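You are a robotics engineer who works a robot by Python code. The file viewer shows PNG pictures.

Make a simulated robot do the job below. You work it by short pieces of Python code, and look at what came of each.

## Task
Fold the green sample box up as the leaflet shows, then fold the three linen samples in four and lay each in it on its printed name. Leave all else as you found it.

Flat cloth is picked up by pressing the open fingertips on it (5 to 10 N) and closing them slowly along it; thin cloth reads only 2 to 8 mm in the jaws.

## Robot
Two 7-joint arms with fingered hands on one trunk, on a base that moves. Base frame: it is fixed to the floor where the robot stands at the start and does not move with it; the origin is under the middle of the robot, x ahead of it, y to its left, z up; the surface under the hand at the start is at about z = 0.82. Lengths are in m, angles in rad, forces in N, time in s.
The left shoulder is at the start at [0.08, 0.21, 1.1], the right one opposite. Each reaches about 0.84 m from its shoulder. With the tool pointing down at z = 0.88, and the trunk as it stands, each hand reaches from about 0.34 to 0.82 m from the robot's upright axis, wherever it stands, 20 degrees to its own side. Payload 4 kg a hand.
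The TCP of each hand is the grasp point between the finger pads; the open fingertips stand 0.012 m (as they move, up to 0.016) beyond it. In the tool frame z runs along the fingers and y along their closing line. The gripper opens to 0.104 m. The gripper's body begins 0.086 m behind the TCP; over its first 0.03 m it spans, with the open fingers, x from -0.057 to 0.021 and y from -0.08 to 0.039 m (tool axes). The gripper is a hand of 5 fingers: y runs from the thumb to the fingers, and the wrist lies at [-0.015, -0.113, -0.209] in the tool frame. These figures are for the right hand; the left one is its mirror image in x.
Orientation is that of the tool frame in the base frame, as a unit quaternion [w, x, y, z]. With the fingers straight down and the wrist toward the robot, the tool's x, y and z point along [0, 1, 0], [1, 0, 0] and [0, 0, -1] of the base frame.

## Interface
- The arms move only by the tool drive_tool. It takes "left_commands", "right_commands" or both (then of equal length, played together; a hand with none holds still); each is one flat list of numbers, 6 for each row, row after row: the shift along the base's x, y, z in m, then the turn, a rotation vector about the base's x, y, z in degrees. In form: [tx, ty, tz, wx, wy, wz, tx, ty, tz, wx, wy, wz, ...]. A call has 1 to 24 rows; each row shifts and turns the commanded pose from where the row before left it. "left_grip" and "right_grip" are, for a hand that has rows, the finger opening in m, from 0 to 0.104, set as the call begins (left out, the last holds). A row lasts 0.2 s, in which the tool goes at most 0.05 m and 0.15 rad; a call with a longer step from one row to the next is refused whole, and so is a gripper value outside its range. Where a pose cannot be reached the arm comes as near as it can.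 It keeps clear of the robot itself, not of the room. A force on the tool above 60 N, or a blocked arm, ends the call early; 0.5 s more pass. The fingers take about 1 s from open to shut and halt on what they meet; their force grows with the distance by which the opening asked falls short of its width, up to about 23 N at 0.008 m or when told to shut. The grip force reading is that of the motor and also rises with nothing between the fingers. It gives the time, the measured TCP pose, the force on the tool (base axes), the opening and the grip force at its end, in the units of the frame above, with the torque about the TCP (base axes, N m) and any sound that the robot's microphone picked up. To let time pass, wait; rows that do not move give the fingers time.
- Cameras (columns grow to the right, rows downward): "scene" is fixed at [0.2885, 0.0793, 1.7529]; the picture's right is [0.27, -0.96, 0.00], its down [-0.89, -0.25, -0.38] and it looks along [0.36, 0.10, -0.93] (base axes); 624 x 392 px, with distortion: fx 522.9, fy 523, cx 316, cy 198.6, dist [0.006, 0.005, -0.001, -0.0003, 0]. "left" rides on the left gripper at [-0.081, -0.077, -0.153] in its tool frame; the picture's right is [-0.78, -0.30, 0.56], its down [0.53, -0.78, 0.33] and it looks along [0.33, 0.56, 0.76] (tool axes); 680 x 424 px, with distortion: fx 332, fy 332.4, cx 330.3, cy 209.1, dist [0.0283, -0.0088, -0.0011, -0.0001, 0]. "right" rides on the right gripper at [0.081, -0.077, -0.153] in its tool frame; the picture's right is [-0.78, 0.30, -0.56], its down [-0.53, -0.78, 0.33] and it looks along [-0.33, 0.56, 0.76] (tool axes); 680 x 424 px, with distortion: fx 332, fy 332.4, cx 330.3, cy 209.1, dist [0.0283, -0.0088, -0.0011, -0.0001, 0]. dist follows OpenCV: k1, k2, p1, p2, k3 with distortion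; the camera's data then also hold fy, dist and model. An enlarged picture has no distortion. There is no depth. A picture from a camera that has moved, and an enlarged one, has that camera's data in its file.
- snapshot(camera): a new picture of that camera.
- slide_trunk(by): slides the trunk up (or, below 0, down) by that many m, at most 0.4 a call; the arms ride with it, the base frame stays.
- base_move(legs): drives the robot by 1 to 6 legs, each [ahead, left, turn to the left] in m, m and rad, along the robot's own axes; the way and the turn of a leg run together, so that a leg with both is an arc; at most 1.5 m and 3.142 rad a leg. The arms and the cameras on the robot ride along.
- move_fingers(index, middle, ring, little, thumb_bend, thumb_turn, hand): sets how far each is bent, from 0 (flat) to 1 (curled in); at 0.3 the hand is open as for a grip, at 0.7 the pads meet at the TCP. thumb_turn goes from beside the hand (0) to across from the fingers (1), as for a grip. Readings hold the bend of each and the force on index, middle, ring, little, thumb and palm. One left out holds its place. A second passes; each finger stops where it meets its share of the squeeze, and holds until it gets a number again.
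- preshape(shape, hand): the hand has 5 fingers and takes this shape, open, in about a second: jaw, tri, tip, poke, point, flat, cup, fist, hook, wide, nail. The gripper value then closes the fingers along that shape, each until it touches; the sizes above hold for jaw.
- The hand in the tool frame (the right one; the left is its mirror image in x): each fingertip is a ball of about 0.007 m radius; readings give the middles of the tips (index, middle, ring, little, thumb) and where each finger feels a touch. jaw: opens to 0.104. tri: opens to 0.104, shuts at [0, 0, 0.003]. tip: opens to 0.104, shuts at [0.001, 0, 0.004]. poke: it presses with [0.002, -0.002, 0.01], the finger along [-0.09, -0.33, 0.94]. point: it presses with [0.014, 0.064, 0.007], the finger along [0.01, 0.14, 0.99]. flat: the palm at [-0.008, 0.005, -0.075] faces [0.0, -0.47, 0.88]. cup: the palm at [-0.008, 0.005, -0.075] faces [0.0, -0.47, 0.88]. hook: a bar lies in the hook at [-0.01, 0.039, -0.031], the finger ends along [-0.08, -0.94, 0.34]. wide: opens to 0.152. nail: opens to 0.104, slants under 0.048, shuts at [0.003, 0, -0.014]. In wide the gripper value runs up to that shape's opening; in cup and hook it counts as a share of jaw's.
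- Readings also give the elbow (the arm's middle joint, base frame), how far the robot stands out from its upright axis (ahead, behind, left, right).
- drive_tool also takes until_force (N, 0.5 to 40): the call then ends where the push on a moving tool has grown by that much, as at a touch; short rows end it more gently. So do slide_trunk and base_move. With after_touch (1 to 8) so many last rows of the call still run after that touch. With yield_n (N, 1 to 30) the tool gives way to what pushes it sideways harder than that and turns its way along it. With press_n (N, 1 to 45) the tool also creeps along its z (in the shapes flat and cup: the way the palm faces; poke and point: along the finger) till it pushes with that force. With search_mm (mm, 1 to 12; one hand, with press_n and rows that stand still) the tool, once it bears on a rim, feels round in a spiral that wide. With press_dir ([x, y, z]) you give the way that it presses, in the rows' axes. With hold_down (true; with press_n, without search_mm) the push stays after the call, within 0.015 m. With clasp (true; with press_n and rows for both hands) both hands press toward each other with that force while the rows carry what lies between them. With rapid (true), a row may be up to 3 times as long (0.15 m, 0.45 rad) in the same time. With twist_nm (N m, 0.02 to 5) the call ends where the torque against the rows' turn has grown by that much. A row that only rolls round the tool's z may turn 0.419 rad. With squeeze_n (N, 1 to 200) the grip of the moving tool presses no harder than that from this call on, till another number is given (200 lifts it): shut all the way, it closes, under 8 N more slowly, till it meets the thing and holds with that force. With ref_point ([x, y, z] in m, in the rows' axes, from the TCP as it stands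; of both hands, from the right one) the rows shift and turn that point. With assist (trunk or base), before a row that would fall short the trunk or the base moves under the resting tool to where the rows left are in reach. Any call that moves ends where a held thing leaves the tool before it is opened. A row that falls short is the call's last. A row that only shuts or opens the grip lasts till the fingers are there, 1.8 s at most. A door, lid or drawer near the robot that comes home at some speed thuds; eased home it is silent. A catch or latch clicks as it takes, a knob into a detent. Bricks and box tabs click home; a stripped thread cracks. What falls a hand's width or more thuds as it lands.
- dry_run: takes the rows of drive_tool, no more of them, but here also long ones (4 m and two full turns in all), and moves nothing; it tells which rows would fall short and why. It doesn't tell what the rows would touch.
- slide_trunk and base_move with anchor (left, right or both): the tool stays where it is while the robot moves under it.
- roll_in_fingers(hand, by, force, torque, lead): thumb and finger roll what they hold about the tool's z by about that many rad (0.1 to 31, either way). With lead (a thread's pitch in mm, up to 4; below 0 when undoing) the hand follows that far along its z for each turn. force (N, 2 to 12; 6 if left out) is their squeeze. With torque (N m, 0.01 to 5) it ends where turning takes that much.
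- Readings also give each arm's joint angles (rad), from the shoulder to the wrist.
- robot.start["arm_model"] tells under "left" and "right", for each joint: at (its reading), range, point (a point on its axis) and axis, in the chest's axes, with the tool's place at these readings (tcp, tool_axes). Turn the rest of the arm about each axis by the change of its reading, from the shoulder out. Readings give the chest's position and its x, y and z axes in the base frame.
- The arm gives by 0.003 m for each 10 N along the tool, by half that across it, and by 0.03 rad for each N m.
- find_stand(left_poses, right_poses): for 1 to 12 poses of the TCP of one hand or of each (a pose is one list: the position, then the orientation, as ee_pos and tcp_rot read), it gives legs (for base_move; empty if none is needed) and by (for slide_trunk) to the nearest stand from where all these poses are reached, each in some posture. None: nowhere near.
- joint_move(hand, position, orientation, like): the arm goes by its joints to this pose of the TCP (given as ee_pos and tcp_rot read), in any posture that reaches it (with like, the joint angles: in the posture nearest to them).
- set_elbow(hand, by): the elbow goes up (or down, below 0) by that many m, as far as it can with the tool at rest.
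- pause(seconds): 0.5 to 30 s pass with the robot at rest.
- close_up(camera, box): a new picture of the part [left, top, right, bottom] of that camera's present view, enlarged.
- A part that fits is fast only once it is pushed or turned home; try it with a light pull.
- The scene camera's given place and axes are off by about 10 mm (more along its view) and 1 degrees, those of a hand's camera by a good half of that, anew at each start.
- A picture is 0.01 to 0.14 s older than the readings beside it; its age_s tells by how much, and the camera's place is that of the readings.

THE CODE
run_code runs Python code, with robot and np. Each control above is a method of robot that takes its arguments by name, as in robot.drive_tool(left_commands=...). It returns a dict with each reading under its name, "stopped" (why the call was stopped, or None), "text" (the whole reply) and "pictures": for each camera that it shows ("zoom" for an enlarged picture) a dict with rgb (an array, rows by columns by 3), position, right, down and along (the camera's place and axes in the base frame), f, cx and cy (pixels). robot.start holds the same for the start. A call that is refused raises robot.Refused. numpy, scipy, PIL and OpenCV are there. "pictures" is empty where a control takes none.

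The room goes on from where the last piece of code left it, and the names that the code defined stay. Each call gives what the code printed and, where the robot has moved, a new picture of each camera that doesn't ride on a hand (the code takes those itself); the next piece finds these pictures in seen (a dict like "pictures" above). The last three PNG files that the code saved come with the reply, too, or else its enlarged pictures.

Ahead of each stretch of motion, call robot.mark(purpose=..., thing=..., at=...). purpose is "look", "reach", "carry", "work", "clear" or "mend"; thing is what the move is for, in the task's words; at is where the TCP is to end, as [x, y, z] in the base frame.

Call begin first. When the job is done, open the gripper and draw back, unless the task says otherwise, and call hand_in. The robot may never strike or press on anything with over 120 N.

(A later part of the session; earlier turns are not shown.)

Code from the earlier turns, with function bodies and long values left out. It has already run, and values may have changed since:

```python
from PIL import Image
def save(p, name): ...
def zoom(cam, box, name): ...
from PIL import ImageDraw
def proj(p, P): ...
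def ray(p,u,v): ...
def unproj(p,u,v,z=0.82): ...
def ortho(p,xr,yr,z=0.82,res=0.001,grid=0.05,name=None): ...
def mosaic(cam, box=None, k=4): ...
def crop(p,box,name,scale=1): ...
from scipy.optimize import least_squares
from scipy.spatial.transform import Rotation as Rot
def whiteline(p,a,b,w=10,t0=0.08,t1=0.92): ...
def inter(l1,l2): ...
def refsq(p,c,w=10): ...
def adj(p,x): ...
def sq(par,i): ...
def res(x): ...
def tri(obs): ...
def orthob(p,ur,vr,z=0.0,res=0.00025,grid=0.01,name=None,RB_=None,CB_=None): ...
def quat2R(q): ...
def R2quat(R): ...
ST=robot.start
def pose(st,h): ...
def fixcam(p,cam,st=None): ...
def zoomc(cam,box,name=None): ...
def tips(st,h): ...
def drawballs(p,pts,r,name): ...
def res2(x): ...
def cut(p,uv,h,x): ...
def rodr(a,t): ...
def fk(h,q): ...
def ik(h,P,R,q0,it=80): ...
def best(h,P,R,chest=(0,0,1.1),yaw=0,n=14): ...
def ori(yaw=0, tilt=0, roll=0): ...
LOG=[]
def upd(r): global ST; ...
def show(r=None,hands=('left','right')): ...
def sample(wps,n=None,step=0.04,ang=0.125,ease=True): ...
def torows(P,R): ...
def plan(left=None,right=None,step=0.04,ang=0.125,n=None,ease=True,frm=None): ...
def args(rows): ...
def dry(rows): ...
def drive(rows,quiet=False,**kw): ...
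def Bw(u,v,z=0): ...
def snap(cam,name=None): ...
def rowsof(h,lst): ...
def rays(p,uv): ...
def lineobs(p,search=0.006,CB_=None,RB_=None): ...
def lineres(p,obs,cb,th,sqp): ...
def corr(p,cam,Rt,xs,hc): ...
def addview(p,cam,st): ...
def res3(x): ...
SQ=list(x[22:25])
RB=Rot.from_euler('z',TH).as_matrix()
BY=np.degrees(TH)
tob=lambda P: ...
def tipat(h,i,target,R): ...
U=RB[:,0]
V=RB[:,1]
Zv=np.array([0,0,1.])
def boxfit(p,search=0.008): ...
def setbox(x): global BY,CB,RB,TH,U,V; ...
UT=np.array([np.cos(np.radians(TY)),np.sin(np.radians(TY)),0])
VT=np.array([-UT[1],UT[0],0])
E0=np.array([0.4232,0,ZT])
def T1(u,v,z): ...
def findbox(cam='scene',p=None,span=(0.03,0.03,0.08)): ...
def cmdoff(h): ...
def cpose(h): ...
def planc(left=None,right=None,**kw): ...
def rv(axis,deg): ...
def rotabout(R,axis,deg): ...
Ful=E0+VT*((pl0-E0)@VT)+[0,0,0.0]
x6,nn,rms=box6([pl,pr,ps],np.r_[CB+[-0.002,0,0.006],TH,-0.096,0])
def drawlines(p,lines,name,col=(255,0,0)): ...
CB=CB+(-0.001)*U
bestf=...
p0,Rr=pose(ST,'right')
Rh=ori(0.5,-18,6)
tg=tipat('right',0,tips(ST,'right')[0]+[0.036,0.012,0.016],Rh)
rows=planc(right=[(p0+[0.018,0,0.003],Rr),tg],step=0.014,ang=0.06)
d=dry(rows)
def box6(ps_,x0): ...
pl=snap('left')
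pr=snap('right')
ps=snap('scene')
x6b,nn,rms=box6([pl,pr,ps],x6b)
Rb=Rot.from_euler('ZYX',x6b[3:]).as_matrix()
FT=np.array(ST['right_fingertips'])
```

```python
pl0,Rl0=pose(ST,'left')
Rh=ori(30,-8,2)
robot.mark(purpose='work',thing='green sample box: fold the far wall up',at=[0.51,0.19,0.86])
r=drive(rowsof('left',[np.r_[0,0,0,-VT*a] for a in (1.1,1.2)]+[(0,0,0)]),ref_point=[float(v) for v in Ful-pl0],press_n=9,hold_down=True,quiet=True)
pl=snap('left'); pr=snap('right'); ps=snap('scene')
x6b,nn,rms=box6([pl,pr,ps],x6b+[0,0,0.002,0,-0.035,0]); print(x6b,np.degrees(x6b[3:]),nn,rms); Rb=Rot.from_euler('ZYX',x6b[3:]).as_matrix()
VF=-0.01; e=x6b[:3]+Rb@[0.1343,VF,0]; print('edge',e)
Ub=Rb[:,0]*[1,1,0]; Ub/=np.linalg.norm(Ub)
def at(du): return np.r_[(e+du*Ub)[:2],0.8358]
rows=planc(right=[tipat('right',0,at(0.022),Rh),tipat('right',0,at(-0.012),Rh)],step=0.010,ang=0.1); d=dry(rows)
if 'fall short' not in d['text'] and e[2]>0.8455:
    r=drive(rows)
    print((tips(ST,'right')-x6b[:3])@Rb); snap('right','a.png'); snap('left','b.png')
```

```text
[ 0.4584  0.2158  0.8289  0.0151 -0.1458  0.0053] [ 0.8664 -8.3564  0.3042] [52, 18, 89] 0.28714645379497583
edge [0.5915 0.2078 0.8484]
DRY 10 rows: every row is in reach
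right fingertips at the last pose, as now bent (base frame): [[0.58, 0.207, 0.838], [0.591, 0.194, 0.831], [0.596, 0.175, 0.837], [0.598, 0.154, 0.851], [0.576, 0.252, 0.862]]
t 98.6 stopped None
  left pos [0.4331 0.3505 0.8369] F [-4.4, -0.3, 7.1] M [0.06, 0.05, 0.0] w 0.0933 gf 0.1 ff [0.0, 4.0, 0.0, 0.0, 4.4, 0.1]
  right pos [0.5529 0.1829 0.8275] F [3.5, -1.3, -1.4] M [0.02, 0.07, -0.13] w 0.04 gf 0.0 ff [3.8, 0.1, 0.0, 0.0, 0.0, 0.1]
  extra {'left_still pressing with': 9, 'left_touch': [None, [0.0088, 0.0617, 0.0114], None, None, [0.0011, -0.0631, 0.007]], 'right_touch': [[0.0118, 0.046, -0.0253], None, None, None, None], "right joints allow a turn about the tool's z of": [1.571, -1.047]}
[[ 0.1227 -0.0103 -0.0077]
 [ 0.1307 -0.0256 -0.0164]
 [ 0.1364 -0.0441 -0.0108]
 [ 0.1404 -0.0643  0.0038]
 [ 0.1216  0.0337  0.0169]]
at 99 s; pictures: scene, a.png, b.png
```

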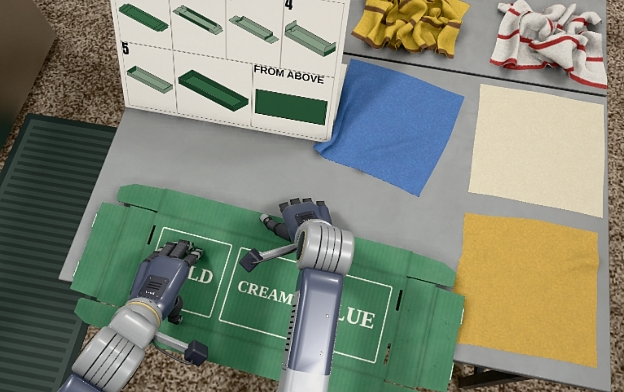

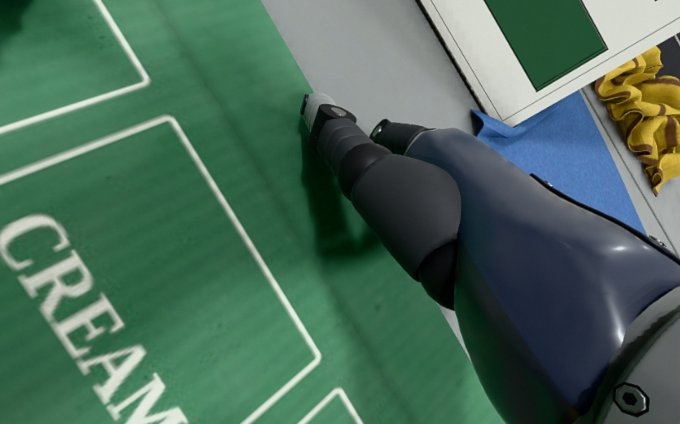

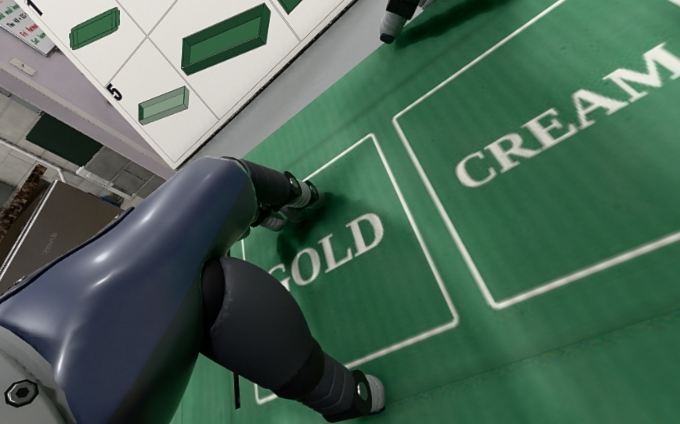

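```python
pl0,Rl0=pose(ST,'left')
r=drive(rowsof('left',[np.r_[0,0,0,VT*a] for a in (1.2,2,2.2,2.2,1.6,0.8)]+[(0,0,0)]*2),ref_point=[float(v) for v in Ful-pl0],press_n=22,hold_down=True)
pl=snap('left','b.png'); pr=snap('right','a.png'); ps=snap('scene')
x6c,nn,rms=box6([pl,pr,ps],np.r_[x6b[:2]+[-0.001,0],0.8228,x6b[3]-0.005,0,0]); print(x6c,np.degrees(x6c[3:]),nn,rms)
setbox(np.r_[x6c[:2],x6c[3]]); print(tob(tips(ST,'left')),tob(tips(ST,'right')))
```

```text
t 103.5 stopped None
  left pos [0.4413 0.351  0.835 ] F [-10.7, 1.7, 25.6] M [0.19, -0.84, -0.24] w 0.0944 gf 0.1 ff [0.0, 19.9, 0.0, 0.1, 9.5, 0.0]
  right pos [0.5523 0.1807 0.822 ] F [7.2, -1.0, -8.8] M [-0.27, 0.44, -0.29] w 0.0398 gf 0.1 ff [14.0, 1.4, 0.1, 0.0, 0.0, 0.1]
  extra {'left_mean force': [-10.85, 1.71, 23.74], 'left_still pressing with': 22, 'left_touch': [None, [0.0059, 0.0611, 0.0107], None, None, [0.0028, -0.0644, 0.0074]], 'right_mean force': [6.74, -1.31, -8.84], 'right_touch': [[0.0116, 0.0445, -0.0253], [-0.0105, 0.0384, -0.0038], None, None, None], "left joints allow a turn about the tool's z of": [3.665, -1.222]}
[ 0.4546  0.2152  0.8322 -0.0249 -0.0028 -0.0441] [-1.4257 -0.1609 -2.5264] [52, 31, 84] 0.3023224598484864
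[[ 0.0416  0.1343  0.0119]
 [ 0.0405  0.1505  0.0113]
 [ 0.04    0.166   0.0146]
 [ 0.0357  0.1819  0.0323]
 [-0.078   0.1325  0.01  ]] [[ 0.1265 -0.0079  0.0109]
 [ 0.1351 -0.023   0.0041]
 [ 0.1416 -0.0403  0.009 ]
 [ 0.1442 -0.0604  0.0241]
 [ 0.1206  0.0369  0.0343]]
at 105 s; pictures: scene, b.png, a.png
```

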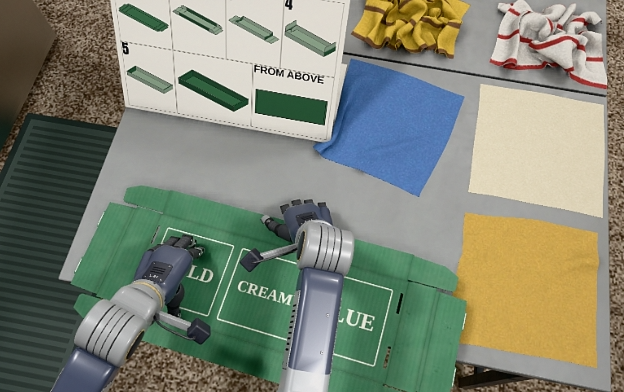

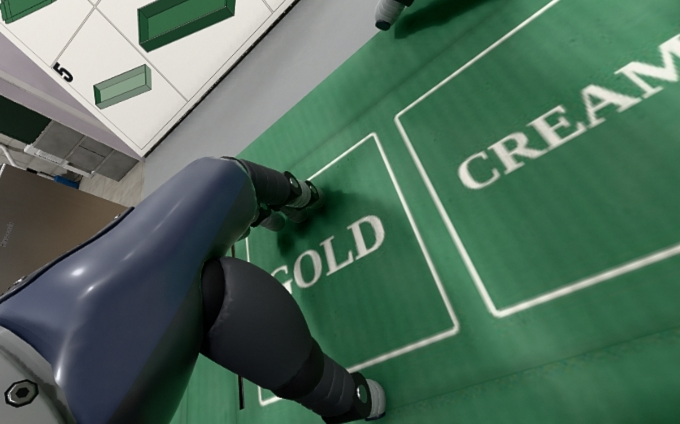

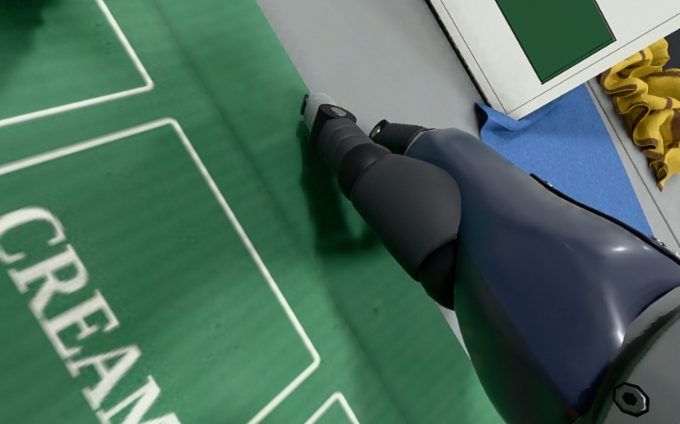

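```python
W2,WH,L2,LW=0.0866,0.0477,0.2326,0.2302
def model(ang):
    """ang (deg): far, near, ears fl, fr, nl, nr, ends l1,l2,l3,r1,r2,r3. Polygons of the printed face in the box frame"""
    g=lambda k:np.radians(ang.get(k,0)); out={}
    out['base']=np.array([[W2,L2,0],[W2,-L2,0],[-W2,-L2,0],[-W2,L2,0]])
    for nm,s in(('far',1),('near',-1)):
        a=g(nm); d=np.array([s*np.cos(a),0,np.sin(a)]); n=np.array([-s*np.sin(a),0,np.cos(a)]); o=np.array([s*W2,0,0]); v=np.array([0,1.,0])
        out[nm]=np.array([o+v*LW,o+v*LW+d*WH,o-v*LW+d*WH,o-v*LW])
        for e,t in(('l',1),('r',-1)):
            b=g(nm[0]+e); w=t*v*np.cos(b)+n*np.sin(b); oo=o+t*v*LW
            out[nm[0]+e]=np.array([oo+w*x+d*y for x,y in[(0,0.0034),(0.0775,0.0034),(0.0816,0.0075),(0.0816,0.030),(0.056,0.042),(0,0.0457)]])
    for e,t in(('l',1),('r',-1)):
        o=np.array([0,t*L2,0]); a=0; u=np.array([1.,0,0])
        for k,(ln,w0,w1) in enumerate([(0.0482,0.088,0.088),(0.0064,0.0845,0.0845),(0.0462,0.0845,0.0808)]):
            a+=g(e+str(k+1)); d=np.array([0,t*np.cos(a),np.sin(a)]); o2=o+d*ln
            out[e+str(k+1)]=np.array([o+u*w0,o2+u*w1,o2-u*w1,o-u*w0]); o=o2
    return out
def overlay(p,ang,name,x6=None,keys=None,scale=1,sp=0.004):
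    c,R=(CB,RB) if x6 is None else (x6[:3],Rot.from_euler('ZYX',x6[3:]).as_matrix())
    im=Image.fromarray(np.asarray(p['rgb']).astype(np.uint8))
    if scale!=1: im=im.resize((int(im.width*scale),int(im.height*scale)),Image.LANCZOS)
    d=ImageDraw.Draw(im)
    for k,poly in model(ang).items():
        if keys and k not in keys: continue
        for a,b in zip(poly,np.roll(poly,-1,0)):
            uv=(proj(p,np.linspace(a,b,max(2,int(np.linalg.norm(b-a)/sp)))@R.T+c)+0.5)*scale-0.5
            for q in uv[np.abs(uv).max(1)<5000]: d.point([(q[0],q[1]),(q[0]+1,q[1])],fill=(255,0,0))
    im.save(name)
def wallangle(p,uv,s,x6=None,rad=WH):
    c,R=(CB,RB) if x6 is None else (x6[:3],Rot.from_euler('ZYX',x6[3:]).as_matrix())
    o=(p['position']-c)@R; d=ray(p,*uv)@R; o2=np.array([s*o[0]-W2,o[2]]); d2=np.array([s*d[0],d[2]])
    ts=np.roots([d2@d2,2*o2@d2,o2@o2-rad*rad]).real
    return [round(float(np.degrees(np.arctan2(*(o2+t*d2)[::-1]))),1) for t in sorted(ts)]
print(wallangle(pl,(300,103),1,x6c),wallangle(pl,(350,62),1,x6c))
overlay(pl,{'far':15},'a.png',x6c); overlay(zoomc('scene',[60,150,480,392]),{'far':15},'b.png',x6c,scale=1.6)
```

```text
[104.3, 8.0] [105.8, 5.9]
at 107 s; pictures: a.png, b.png
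```

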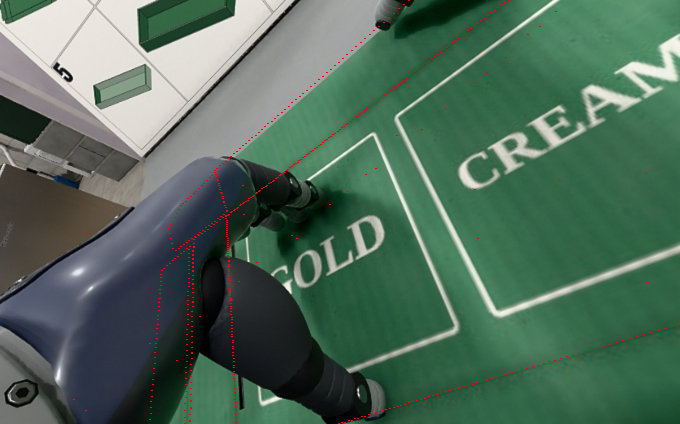

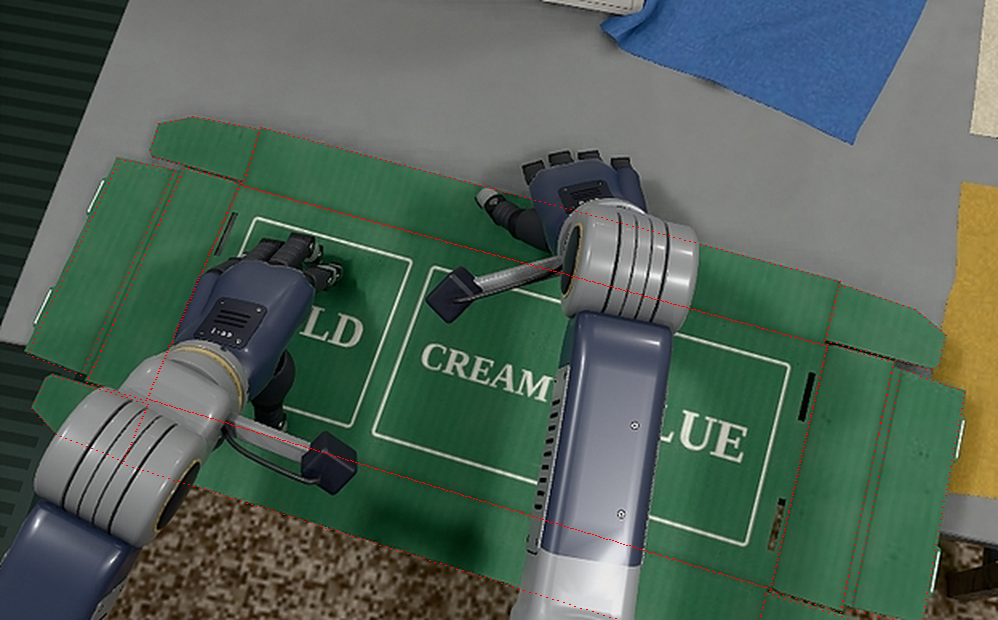

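```python
r=drive(rowsof('right',[(0.001,0,0.0005),(0.001,0,0.0005)]),quiet=True); print(ST['right_ft_force'],ST['left_ft_force'])
r=drive(rowsof('left',[(0,0,0)]*5),press_n=38,hold_down=True)
def state6(x0,cams=('left','right','scene')):
    P={c:snap(c) for c in cams}; x,nn,rms=box6(list(P.values()),x0); print('pose',x[:3],np.degrees(x[3:]),nn,round(rms,2),'edge dist %.4f'%((x[:3]-E0)@UT)); return x,P
x6d,P=state6(x6c+[0,0,-0.005,0,0,0.022]); setbox(np.r_[x6d[:2],x6d[3]])
print(tob(tips(ST,'left')),tob(tips(ST,'right')))
overlay(P['left'],{'far':20},'a.png',x6d)
```

```text
[6.2, -1.7, -8.4] [-9.9, 0.4, 20.9]
t 111.2 stopped None
  left pos [0.4391 0.3512 0.834 ] F [-13.3, 1.6, 36.7] M [0.3, -0.96, -0.13] w 0.0948 gf 0.1 ff [0.0, 27.3, 0.1, 0.1, 13.8, 0.0]
  right pos [0.5534 0.181  0.8218] F [7.9, 0.5, -10.8] M [-0.35, 0.44, -0.24] w 0.0399 gf 0.1 ff [16.9, 3.5, 0.0, 0.0, 0.1, 0.1]
  extra {'left_mean force': [-12.82, 0.61, 32.97], 'left_still pressing with': 38, 'left_touch': [None, [0.0072, 0.0622, 0.0103], None, None, [0.0038, -0.0653, 0.007]], 'right_mean force': [7.49, -0.96, -10.69], 'right_touch': [[0.0087, 0.0367, -0.0205], [-0.0109, 0.0384, -0.0039], None, None, None], "left joints allow a turn about the tool's z of": [3.665, -1.396]}
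pose [0.4562 0.2155 0.827 ] [-1.111  -1.3486 -0.6982] [52, 32, 84] 0.13 edge dist 0.0470
[[ 0.0386  0.1342  0.0118]
 [ 0.0381  0.1505  0.011 ]
 [ 0.037   0.1658  0.0148]
 [ 0.0324  0.1816  0.0324]
 [-0.0794  0.1325  0.0079]] [[ 0.1253 -0.008   0.0097]
 [ 0.1363 -0.0224  0.0034]
 [ 0.1409 -0.0408  0.0089]
 [ 0.1435 -0.0609  0.0241]
 [ 0.1199  0.0365  0.0338]]
at 112 s; pictures: scene, a.png
```

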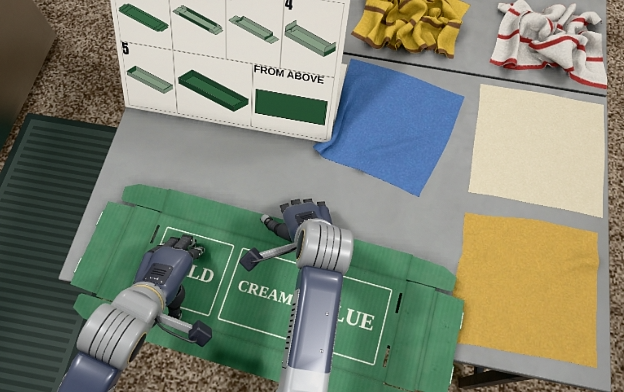

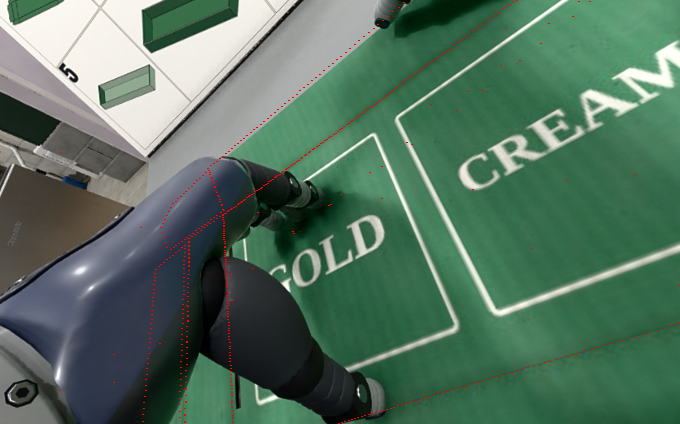

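```python
print(cmdoff('left'),cmdoff('right'))
Rl=ori(BY-40,0.5)
midL=np.array([0.0105,0.0335,0.0045])
PLn=Bw(0.044,0.087,0.026)-Rl@midL
robot.mark(purpose='mend',thing='green sample box: hold the base next to the far crease',at=[float(v) for v in PLn-[0,0,0.019]])
pl0,Rl0=cpose('left'); print(pl0)
up=pose(ST,'left')[0]+[-0.002,0,0.022]
r=drive(plan(left=[(up,Rl0)],step=0.006,frm={'left':(pl0,Rl0)}))
x6e,P=state6(x6d+[0,0,0.002,0,-0.07,0.012]); Rb=Rot.from_euler('ZYX',x6e[3:]).as_matrix()
print('left',(tips(ST,'left')-x6e[:3])@Rb,'right',(tips(ST,'right')-x6e[:3])@Rb)
overlay(P['left'],{'far':0},'a.png',x6e)
```

```text
[-0.0013 -0.0002 -0.0222] [0.0012 0.0028 0.0062]
[0.4391 0.3512 0.8118]
t 116.6 stopped None
  left pos [0.4361 0.351  0.8588] F [0.5, -0.2, -0.4] M [-0.01, 0.02, -0.04] w 0.1037 gf 0.1 ff [0.0, 0.0, 0.0, 0.0, 0.0, 0.1]
  right pos [0.5551 0.1847 0.8252] F [-0.3, 1.0, -0.2] M [-0.02, -0.02, 0.0] w 0.0396 gf 0.0 ff [0.3, 0.0, 0.0, 0.0, 0.0, 0.0]
  extra {"left joints allow a turn about the tool's z of": [3.84, -1.047]}
pose [0.4542 0.2191 0.8294] [-2.0753 -6.7875  0.7504] [61, 28, 84] 0.15 edge dist 0.0452
left [[ 0.0384  0.1317  0.0209]
 [ 0.0389  0.1481  0.0195]
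 [ 0.0365  0.1634  0.0234]
 [ 0.0346  0.1795  0.0413]
 [-0.0789  0.1256  0.0353]] right [[ 0.1282 -0.0058 -0.0069]
 [ 0.1393 -0.0197 -0.0155]
 [ 0.145  -0.0381 -0.0105]
 [ 0.1497 -0.058   0.0042]
 [ 0.1249  0.0387  0.0167]]
at 117 s; pictures: scene, a.png
```

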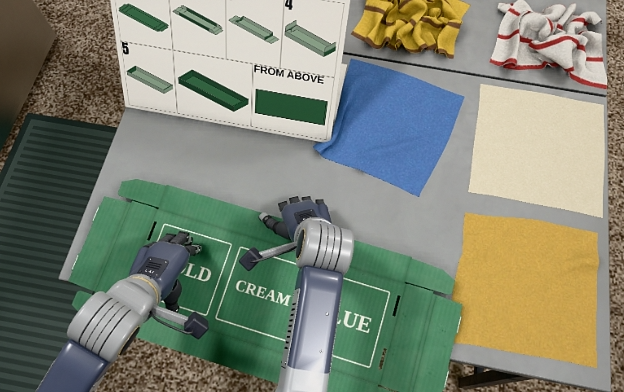

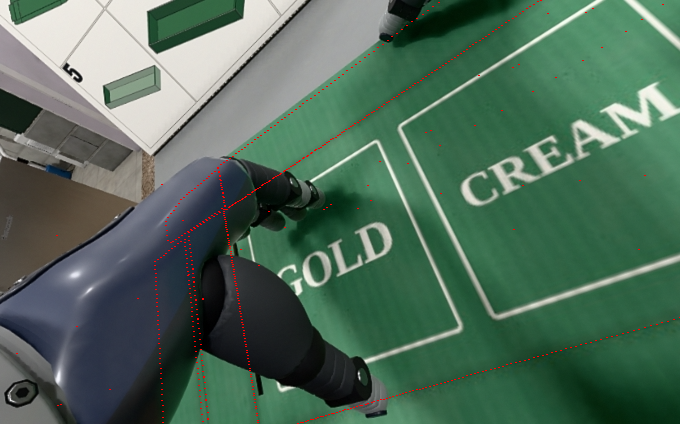

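```python
setbox(np.r_[x6e[:2]+0.0004*np.array([1,0]),x6e[3]])
Rl=ori(BY-38,0.3)
PLn=Bw(0.045,0.087,0.028)-Rl@midL
rows=planc(left=[(PLn+[0,0,0.006],Rl),(PLn,Rl)],ang=0.11); d=dry(rows)
if 'fall short' not in d['text']:
    drive(rows,left_grip=0.052,quiet=True)
    print(tob(tips(ST,'left')))
    r=drive(rowsof('left',[(0,0,-0.004),(0,0,-0.003),(0,0,-0.001),(0,0,0),(0,0,0)]),press_n=8,hold_down=True)
    r=drive(rowsof('right',[-0.002*U+0.0005*Zv]*3))
    x6f,P=state6(x6e+[0,0,-0.002,0,0.04,-0.01]); Rb=Rot.from_euler('ZYX',x6f[3:]).as_matrix()
    print('left',(tips(ST,'left')-x6f[:3])@Rb,'right',(tips(ST,'right')-x6f[:3])@Rb)
    overlay(P['left'],{'far':10},'a.png',x6f); save(P['right'],'b.png')
```

```text
DRY 8 rows: every row is in reach
left fingertips at the last pose, as now bent (base frame): [[0.511, 0.276, 0.852], [0.523, 0.288, 0.851], [0.533, 0.301, 0.855], [0.541, 0.315, 0.873], [0.424, 0.357, 0.852]]
[[ 0.035   0.074   0.0261]
 [ 0.0453  0.0866  0.0267]
 [ 0.0559  0.0991  0.0305]
 [ 0.0659  0.1096  0.0428]
 [-0.0143  0.119   0.0268]]
t 119.7 stopped None
  left pos [0.4708 0.3166 0.8423] F [-0.6, -0.6, 7.4] M [-0.06, -0.27, -0.07] w 0.0519 gf 0.1 ff [0.0, 7.9, 0.1, 0.0, 0.1, 0.0]
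  right pos [0.5549 0.1837 0.8252] F [0.4, 0.0, -5.0] M [-0.13, 0.13, -0.02] w 0.04 gf 0.1 ff [4.7, 0.1, 0.0, 0.0, 0.1, 0.0]
  extra {'left_mean force': [-0.06, -0.34, 7.51], 'left_still pressing with': 8, 'left_touch': [None, [0.0148, 0.0311, 0.0103], None, None, None], 'right_mean force': [0.1, -0.19, -4.58], 'right_touch': [[0.0094, 0.0372, -0.0223], None, None, None, None], "left joints allow a turn about the tool's z of": [2.793, -1.92]}
t 120.8 stopped None
  left pos [0.4705 0.3165 0.8435] F [-3.2, -1.6, 8.6] M [-0.09, -0.28, -0.07] w 0.0506 gf 0.0 ff [0.0, 9.9, 0.0, 0.0, 0.0, 0.0]
  right pos [0.5498 0.1828 0.8259] F [2.7, 0.3, -4.5] M [-0.07, 0.22, -0.11] w 0.04 gf 0.1 ff [6.4, 0.1, 0.1, 0.0, 0.0, 0.0]
  extra {'left_still pressing with': 8, 'left_touch': [None, [0.0156, 0.0295, 0.011], None, None, None], 'right_touch': [[0.0086, 0.0369, -0.0235], None, None, None, None], "right joints allow a turn about the tool's z of": [1.571, -1.047]}
pose [0.4509 0.2209 0.8247] [-3.0201 -6.6415  0.7547] [77, 21, 73] 0.38 edge dist 0.0420
left [[ 0.0387  0.0728  0.0095]
 [ 0.0478  0.087   0.0087]
 [ 0.0597  0.0982  0.0113]
 [ 0.0706  0.1091  0.0224]
 [-0.0109  0.1171  0.0145]] right [[ 0.1275 -0.0071 -0.0018]
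 [ 0.1386 -0.0214 -0.0098]
 [ 0.1444 -0.0396 -0.0048]
 [ 0.1494 -0.0595  0.0099]
 [ 0.1235  0.037   0.0222]]
at 121 s; pictures: scene, a.png, b.png
```

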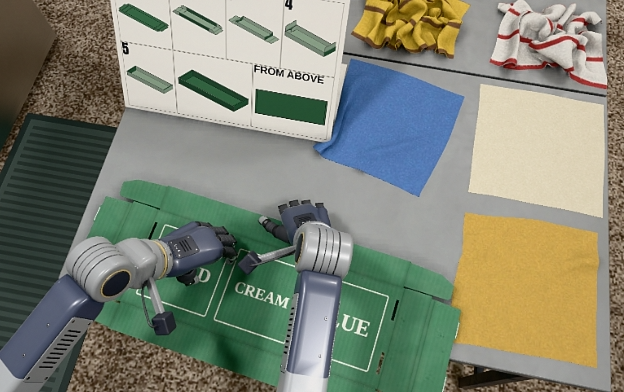

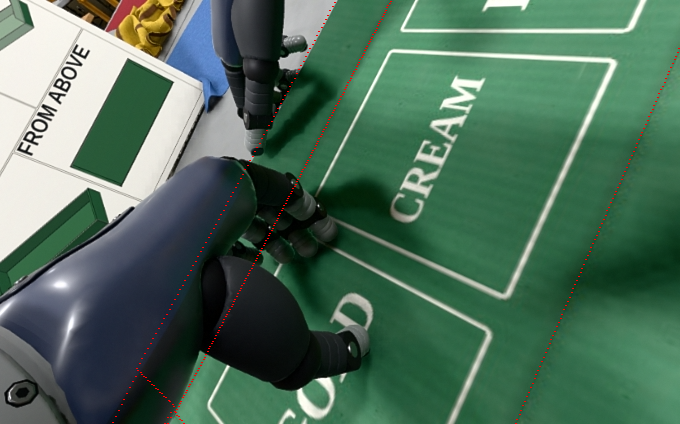

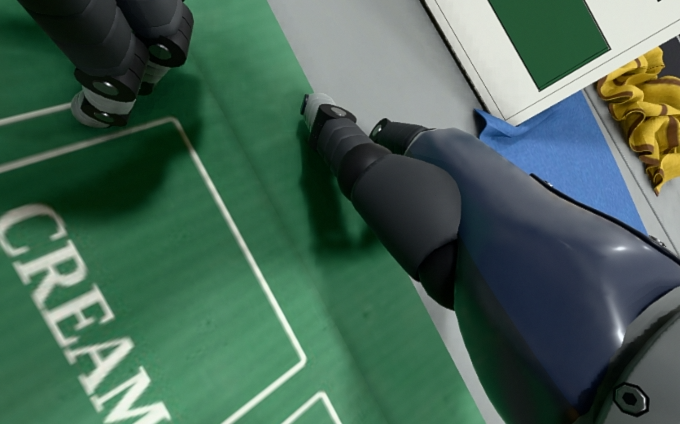

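```python
robot.mark(purpose='work',thing='green sample box: fold the far wall up',at=[0.505,0.185,0.855])
r=drive(rowsof('left',[(0,0,0)]*7),press_n=41,hold_down=True)
x6f,P=state6(np.r_[x6f[:2],0.823,x6f[3],0,0]); setbox(np.r_[x6f[:2],x6f[3]]); Rb=Rot.from_euler('ZYX',x6f[3:]).as_matrix()
print('left',tob(tips(ST,'left')),'right',tob(tips(ST,'right')))
overlay(P['left'],{'far':22},'a.png',x6f); overlay(P['right'],{'far':22},'b.png',x6f)
```

```text
t 122.7 stopped None
  left pos [0.4723 0.3167 0.8348] F [-5.0, 1.0, 41.3] M [0.25, 0.42, 0.03] w 0.0526 gf 0.0 ff [4.8, 11.1, 0.1, 0.0, 25.9, 0.1]
  right pos [0.5481 0.1821 0.8219] F [5.2, -0.3, -13.4] M [-0.35, 0.42, -0.15] w 0.04 gf 0.0 ff [15.9, 1.6, 0.0, 0.1, 0.0, 0.0]
  extra {'left_mean force': [-4.84, 0.75, 31.39], 'left_still pressing with': 41, 'left_touch': [[-0.0098, 0.0347, 0.0126], [0.0103, 0.0324, 0.0117], None, None, [-0.0036, -0.0371, 0.0121]], 'right_mean force': [4.94, -0.56, -11.51], 'right_touch': [[0.0091, 0.0343, -0.0195], [-0.0115, 0.0382, -0.0043], None, None, None], "left joints allow a turn about the tool's z of": [2.793, -2.094]}
pose [0.4494 0.2211 0.8225] [-3.5388 -0.9545  0.1697] [74, 22, 73] 0.27 edge dist 0.0405
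left [[ 0.0399  0.0733  0.0079]
 [ 0.0514  0.0858  0.0077]
 [ 0.0602  0.099   0.0124]
 [ 0.0697  0.1098  0.0247]
 [-0.0102  0.1165  0.008 ]] right [[ 0.1277 -0.0071  0.0098]
 [ 0.1386 -0.0204  0.0026]
 [ 0.1444 -0.039   0.0089]
 [ 0.148  -0.059   0.024 ]
 [ 0.1199  0.0372  0.0339]]
at 123 s; pictures: scene, a.png, b.png
```

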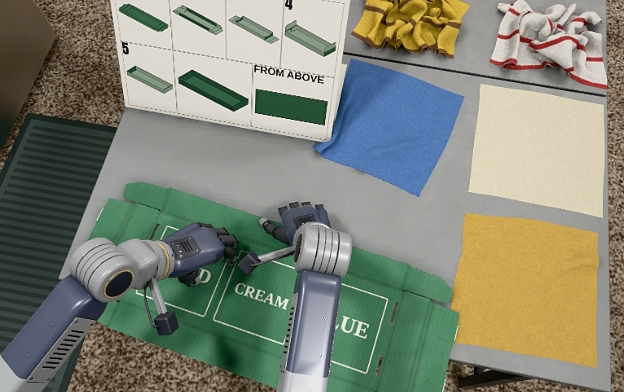

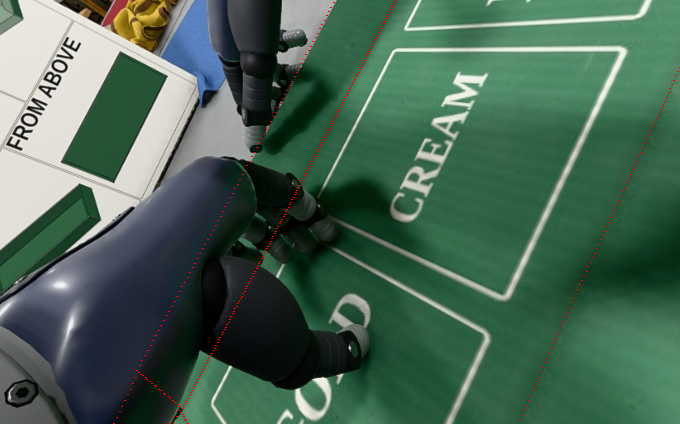

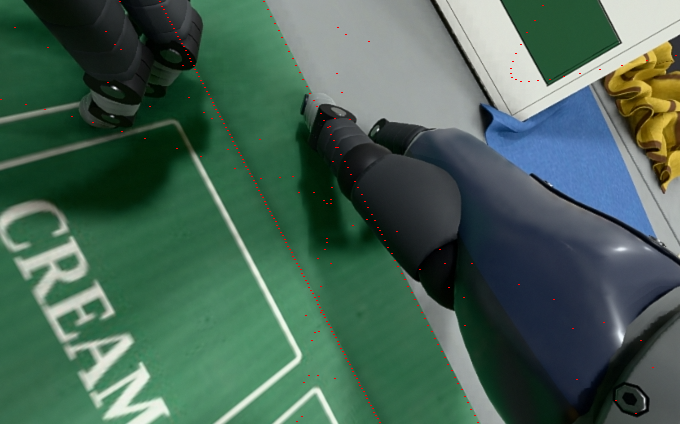

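```python
def arcpt(s,phi,rho,v,lead=0.0):
    a=np.radians(phi); t=np.array([-np.sin(a+0.2),np.cos(a+0.2)])
    return Bw(s*(W2+rho*np.cos(a)+lead*t[0]),v,-0.001+rho*np.sin(a)+lead*t[1])
Rh=ori(30,-8,2); VF=-0.007
wps=[tipat('right',0,arcpt(1,ph,rh,VF,0.004),Rh) for ph,rh in[(28,0.041),(42,0.040),(56,0.040)]]
rows=planc(right=wps,step=0.005); d=dry(rows)
r=drive(rows)
x6f,P=state6(x6f); setbox(np.r_[x6f[:2],x6f[3]])
print('left',tob(tips(ST,'left')),'right',tob(tips(ST,'right')))
overlay(P['left'],{'far':66},'a.png',x6f); overlay(P['right'],{'far':66},'b.png',x6f)
```

```text
DRY 7 rows: every row is in reach
right fingertips at the last pose, as now bent (base frame): [[0.554, 0.208, 0.857], [0.565, 0.194, 0.85], [0.57, 0.175, 0.856], [0.572, 0.154, 0.87], [0.548, 0.252, 0.881]]
t 124.6 stopped None
  left pos [0.4703 0.3129 0.8352] F [-5.3, -3.5, 39.7] M [0.13, 0.5, -0.09] w 0.0534 gf 4.0 ff [11.0, 4.0, 0.0, 0.0, 23.7, 0.0]
  right pos [0.5261 0.1789 0.8405] F [8.6, -0.8, -13.7] M [-0.33, 0.46, -0.24] w 0.04 gf 0.0 ff [14.3, 0.2, 0.1, 0.0, 0.0, 0.0]
  extra {'left_still pressing with': 41, 'left_touch': [[-0.0108, 0.035, 0.0122], [0.0118, 0.0292, 0.0109], None, None, [-0.0039, -0.0423, 0.0111]], 'right_touch': [[0.0101, 0.0303, -0.0175], None, None, None, None], "right joints allow a turn about the tool's z of": [1.92, -1.396]}
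pose [0.4413 0.2193 0.823 ] [-5.4769 -0.6326  0.1207] [69, 26, 67] 0.21 edge dist 0.0324
left [[ 0.0431  0.0714  0.0083]
 [ 0.0514  0.0875  0.0095]
 [ 0.063   0.0994  0.0125]
 [ 0.0723  0.1106  0.0248]
 [-0.0113  0.1165  0.0092]] right [[ 0.1131 -0.0067  0.0301]
 [ 0.1253 -0.0184  0.0221]
 [ 0.1317 -0.0369  0.0283]
 [ 0.1357 -0.0569  0.0431]
 [ 0.104   0.038   0.0539]]
at 125 s; pictures: scene, a.png, b.png
```

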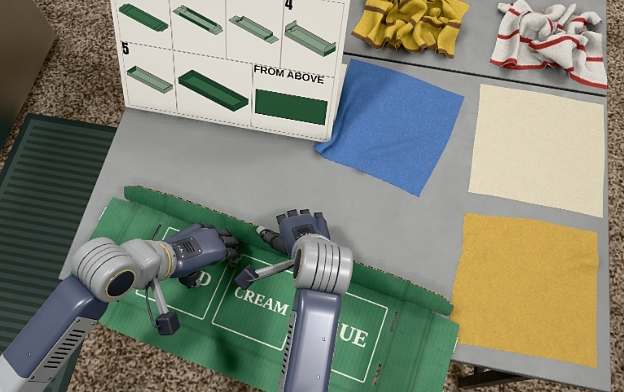

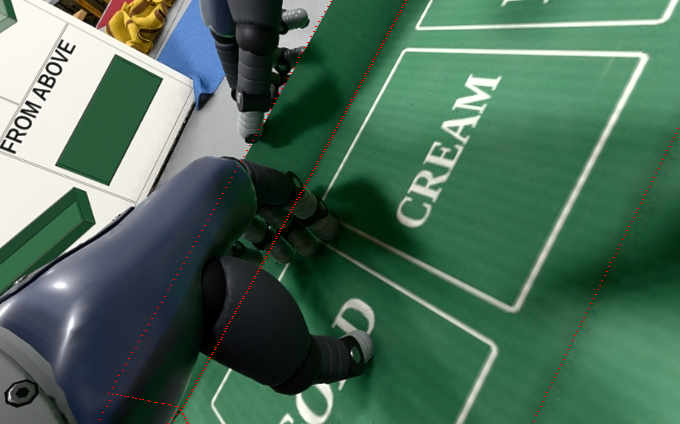

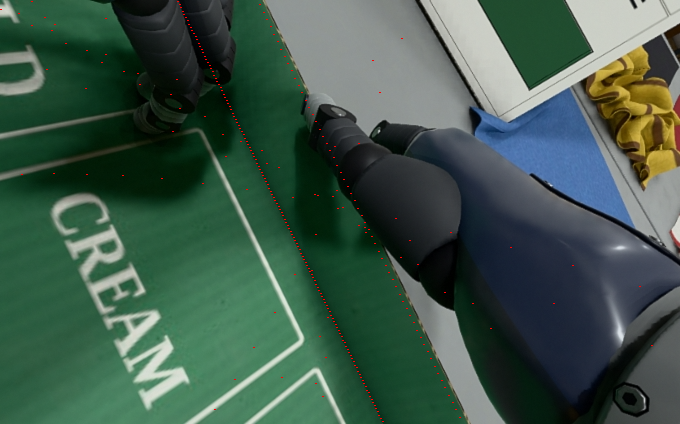

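```python
p0,Rr=pose(ST,'right')
Rj=ori(BY,-25,6)
robot.mark(purpose='mend',thing='green sample box: pull it back onto the table by the far wall',at=[float(v) for v in Bw(0.107,-0.085,0.024)])
hov=Bw(0.105,-0.085,0.085)
rows=planc(right=[(p0+0.016*U+[0,0,-0.003],Rr),(p0+0.030*U-0.01*V+[0,0,0.012],Rr),(hov+0.01*U+0.02*V-[0,0,0.008],ori(BY+12,-20,5)),(hov,Rj)],step=0.018,ang=0.12); d=dry(rows)
if 'fall short' not in d['text']:
    drive(rows,quiet=True)
    upd(robot.preshape(shape='jaw',hand='right')); show()
    x6f,P=state6(x6f); setbox(np.r_[x6f[:2],x6f[3]])
    print('right',tob(tips(ST,'right')))
    overlay(P['left'],{'far':50},'a.png',x6f); overlay(P['right'],{'far':50},'b.png',x6f)
```

```text
DRY 10 rows: every row is in reach
right fingertips at the last pose, as now bent (base frame): [[0.577, 0.126, 0.91], [0.575, 0.11, 0.9], [0.57, 0.092, 0.906], [0.564, 0.072, 0.921], [0.605, 0.164, 0.93]]
t 128.0 stopped None
  left pos [0.47   0.3134 0.8345] F [-4.1, -1.9, 38.5] M [0.12, 0.67, -0.07] w 0.0535 gf 3.8 ff [12.5, 0.3, 0.1, 0.0, 25.7, 0.0]
  right pos [0.5362 0.1223 0.9085] F [-0.1, -0.9, -0.8] M [0.0, 0.0, 0.02] w 0.0975 gf 0.1 ff [0.1, 0.0, 0.1, 0.0, 0.1, 0.0]
  extra {'left_still pressing with': 41, 'left_touch': [[-0.0108, 0.0356, 0.0119], [0.0101, 0.0301, 0.0109], None, None, [-0.0049, -0.0401, 0.01]]}
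pose [0.4416 0.2194 0.822 ] [-5.5169  0.1323 -0.2675] [71, 43, 79] 0.2 edge dist 0.0326
right [[ 0.1537 -0.0813  0.0602]
 [ 0.155  -0.098   0.0573]
 [ 0.1558 -0.1139  0.0594]
 [ 0.1587 -0.1322  0.0747]
 [ 0.0524 -0.0811  0.1062]]
at 128 s; pictures: scene, a.png, b.png
```

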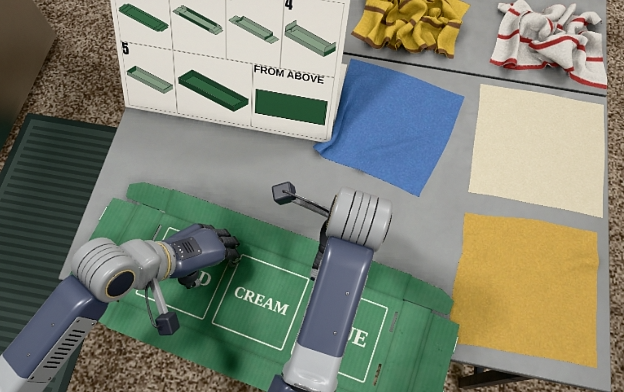

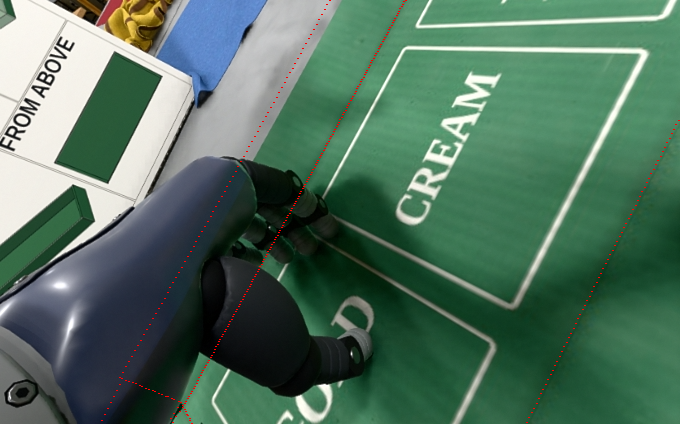

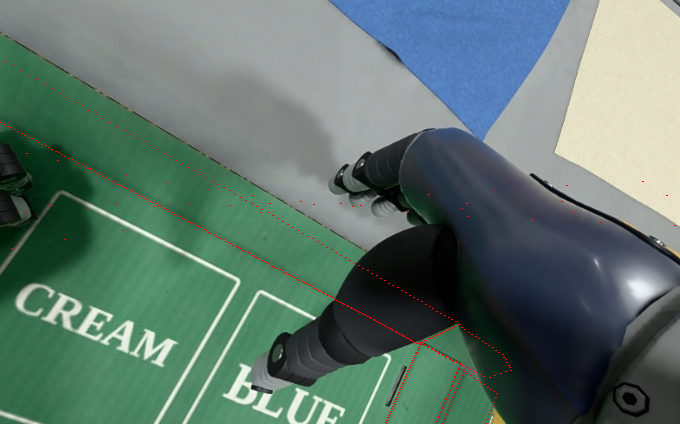

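```python
for uv in[(0,31),(150,122),(300,211),(360,247)]: print(wallangle(P['right'],uv,1,x6f))
for uv in[(345,0),(300,78),(260,150)]: print(wallangle(P['left'],uv,1,x6f))
pz=zoomc('right',[60,40,300,230]); overlay(pz,{'far':25},'a.png',x6f,keys=['far'])
pz=zoomc('left',[200,0,440,150]); overlay(pz,{'far':25},'b.png',x6f,keys=['far'])
```

```text
[8.3, 8.3]
[10.3, 5.8]
[8.1, 8.1]
[8.1, 8.1]
[93.0, 18.4]
[90.4, 21.8]
[89.9, 22.4]
at 128 s; pictures: a.png, b.png
```

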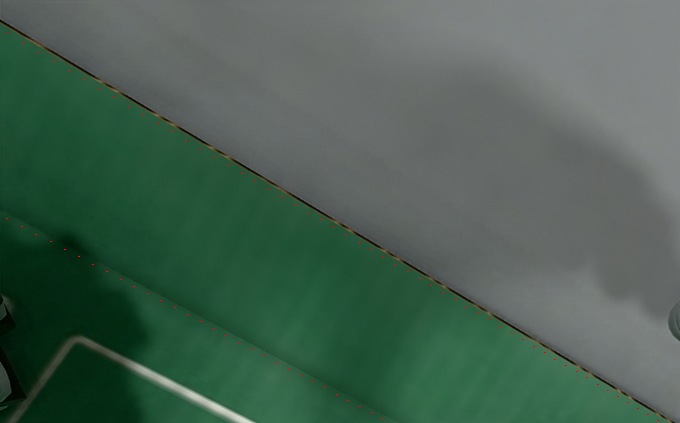

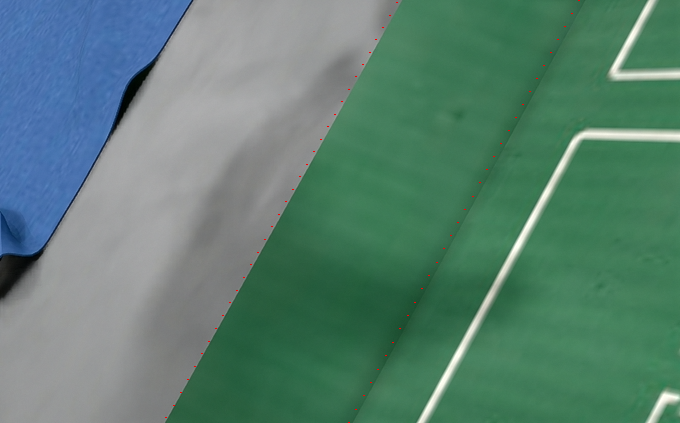

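```python
CB[2]=0.8228
Rl=ori(BY-30,-5); Rj=ori(BY,-9,0)
midL=np.array(ST['left_fingertips'][1]); midR=np.array([-0.0105,0.0335,0.0045])
PL=Bw(0.082,0.105,0.013)-Rl@midL; PR=Bw(0.084,-0.10,0.013)-Rj@midR
robot.mark(purpose='mend',thing='green sample box: slide it square and back onto the table',at=[float(v) for v in PR+[0.08,0.07,-0.005]])
pl0,Rl0=pose(ST,'left')
rows=planc(left=[(pl0+[0,0,0.008],Rl0),(PL,Rl)],right=[(PR+[0,0,0.02],Rj),(PR,Rj)],step=0.010,ang=0.06); d=dry(rows)
if 'fall short' not in d['text']:
    drive(rows,right_grip=0.052,quiet=True)
    print('left',tob(tips(ST,'left')),'right',tob(tips(ST,'right')))
    st=np.array([[0,0,-0.003,0,0,0],[0,0,-0.002,0,0,0],[0]*6,[0]*6],float)
    r=drive({'left':st,'right':st},press_n=3.5,press_dir=[0,0,-1])
    x6f,P=state6(x6f); print('left',tob(tips(ST,'left')),'right',tob(tips(ST,'right')))
```

```text
DRY 10 rows: every row is in reach
left fingertips at the last pose, as now bent (base frame): [[0.525, 0.3, 0.835], [0.534, 0.316, 0.836], [0.544, 0.328, 0.839], [0.555, 0.339, 0.851], [0.471, 0.345, 0.843]]
right fingertips at the last pose, as now bent (base frame): [[0.54, 0.126, 0.832], [0.541, 0.109, 0.831], [0.54, 0.093, 0.835], [0.537, 0.077, 0.853], [0.428, 0.137, 0.851]]
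left [[ 0.0446  0.0748  0.0128]
 [ 0.0537  0.0883  0.0117]
 [ 0.0638  0.1014  0.0163]
 [ 0.0731  0.1125  0.0286]
 [-0.007   0.1174  0.0133]] right [[ 0.0918 -0.0828  0.062 ]
 [ 0.0953 -0.099   0.0588]
 [ 0.1034 -0.1157  0.0595]
 [ 0.1069 -0.1317  0.0683]
 [ 0.0576 -0.0879  0.0751]]
t 130.9 stopped None
  left pos [0.4704 0.3132 0.8362] F [0.2, -0.2, 3.9] M [0.13, 0.12, 0.0] w 0.0515 gf 0.0 ff [0.0, 0.6, 0.1, 0.1, 4.5, 0.0]
  right pos [0.5024 0.1249 0.882 ] F [-0.2, 0.2, 0.7] M [-0.01, -0.02, 0.02] w 0.0512 gf 0.2 ff [0.0, 0.0, 0.1, 0.0, 0.0, 0.0]
  extra {'left_mean force': [-0.03, -0.6, 5.4], 'left_touch': [None, [0.007, 0.0317, 0.012], None, None, [-0.0039, -0.0384, 0.0116]], 'right_mean force': [-0.01, 0.31, 0.14], "left joints allow a turn about the tool's z of": [2.793, -2.094], "right joints allow a turn about the tool's z of": [1.571, -2.094]}
pose [0.4416 0.2197 0.822 ] [-5.4839 -0.5408  0.0032] [72, 44, 72] 0.13 edge dist 0.0327
left [[ 0.0435  0.0731  0.0101]
 [ 0.0527  0.0866  0.009 ]
 [ 0.0628  0.0997  0.0136]
 [ 0.072   0.1108  0.0259]
 [-0.008   0.1157  0.0105]] right [[ 0.1004 -0.0816  0.0457]
 [ 0.0991 -0.099   0.0448]
 [ 0.1019 -0.1155  0.0483]
 [ 0.1062 -0.1325  0.0569]
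 [ 0.0369 -0.0889  0.0666]]
at 131 s; pictures: scene
```

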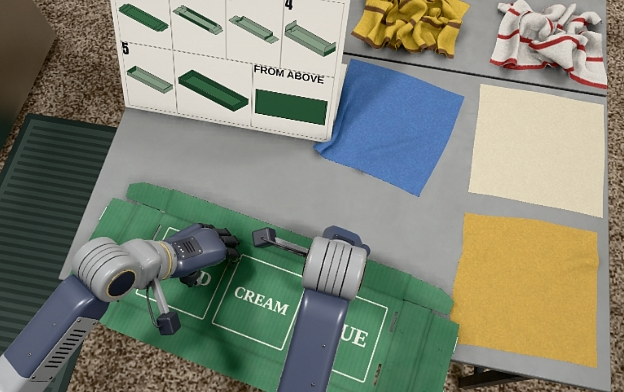

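```python
print('\n'.join(l for l in LOG[-2].split('\n') if not l.startswith(('left_','right_','chest','trunk','stands','robot x'))))
print([l for l in LOG[-2].split('\n') if 'force' in l or 'width' in l])
```

```text
t: 129.5
left joints allow a turn about the tool's z of: [2.793, -1.92]
right joints allow a turn about the tool's z of: [1.571, -2.094]
stopped in row 5 (left hand): the held thing left the tool; the commanded pose is now the measured one
['left_ft_force: [0.5, 0.9, -0.1]', 'left_gripper_width: 0.0512', 'left_grip_force: 0.1', 'left_finger forces: [0.0, 0.1, 0.0, 0.0, 0.0, 0.0]', 'right_ft_force: [1.0, 0.2, -0.8]', 'right_gripper_width: 0.0383', 'right_grip_force: 15.6', 'right_finger forces: [0.1, 0.0, 0.1, 0.0, 0.0, 0.0]']
at 131 s; pictures: none, as the robot has not moved
```

```python
pl0,Rl0=pose(ST,'left')
rows=planc(left=[(pl0+[0.004,0.002,0.006],Rl0),(PL,Rl)],right=[(PR+[0,0,0.015],Rj),(PR,Rj)],step=0.010,ang=0.06)
r=drive(rows,quiet=True); print(r['stopped'])
print('left',tob(tips(ST,'left')),'right',tob(tips(ST,'right')))
if not r['stopped']:
    st=np.array([[0,0,-0.003,0,0,0],[0,0,-0.002,0,0,0],[0]*6,[0]*6],float)
    r=drive({'left':st,'right':st},press_n=3.5,press_dir=[0,0,-1])
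    x6f,P=state6(x6f); print('left',tob(tips(ST,'left')),'right',tob(tips(ST,'right')))
```

```text
None
left [[0.0742 0.0927 0.0131]
 [0.0821 0.107  0.012 ]
 [0.0915 0.1206 0.0164]
 [0.1008 0.1319 0.0285]
 [0.0196 0.1308 0.0199]] right [[ 0.0843 -0.0826  0.0133]
 [ 0.0833 -0.1001  0.0134]
 [ 0.0858 -0.1162  0.0183]
 [ 0.089  -0.1325  0.0284]
 [ 0.0186 -0.0897  0.0258]]
t 133.9 stopped None
  left pos [0.5021 0.327  0.8372] F [0.1, 0.1, 3.8] M [-0.13, -0.1, -0.02] w 0.0519 gf 0.0 ff [2.5, 2.1, 0.1, 0.0, 0.0, 0.1]
  right pos [0.4856 0.126  0.8395] F [0.4, -0.7, 5.7] M [0.01, -0.16, -0.01] w 0.0511 gf 0.0 ff [3.7, 1.0, 0.0, 0.0, 0.1, 0.0]
  extra {'left_mean force': [-0.2, 0.6, 5.18], 'left_touch': [[-0.0096, 0.0335, 0.0122], [0.0073, 0.0315, 0.0122], None, None, None], 'right_mean force': [0.11, -1.0, 4.93], 'right_touch': [[0.0099, 0.0338, 0.0129], [-0.007, 0.0324, 0.0122], None, None, None], "left joints allow a turn about the tool's z of": [1.92, -2.094], "right joints allow a turn about the tool's z of": [1.92, -2.443]}
pose [0.4417 0.2197 0.8215] [-5.4684  0.1817 -0.2884] [56, 41, 93] 0.2 edge dist 0.0328
left [[0.0745 0.0916 0.0084]
 [0.0832 0.1064 0.0072]
 [0.0925 0.1201 0.0116]
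 [0.1017 0.1314 0.0238]
 [0.0206 0.1301 0.0145]] right [[ 0.0836 -0.0828  0.0076]
 [ 0.0841 -0.0999  0.0074]
 [ 0.0865 -0.1162  0.0122]
 [ 0.0896 -0.1325  0.0223]
 [ 0.0194 -0.0895  0.0193]]
at 134 s; pictures: scene
```

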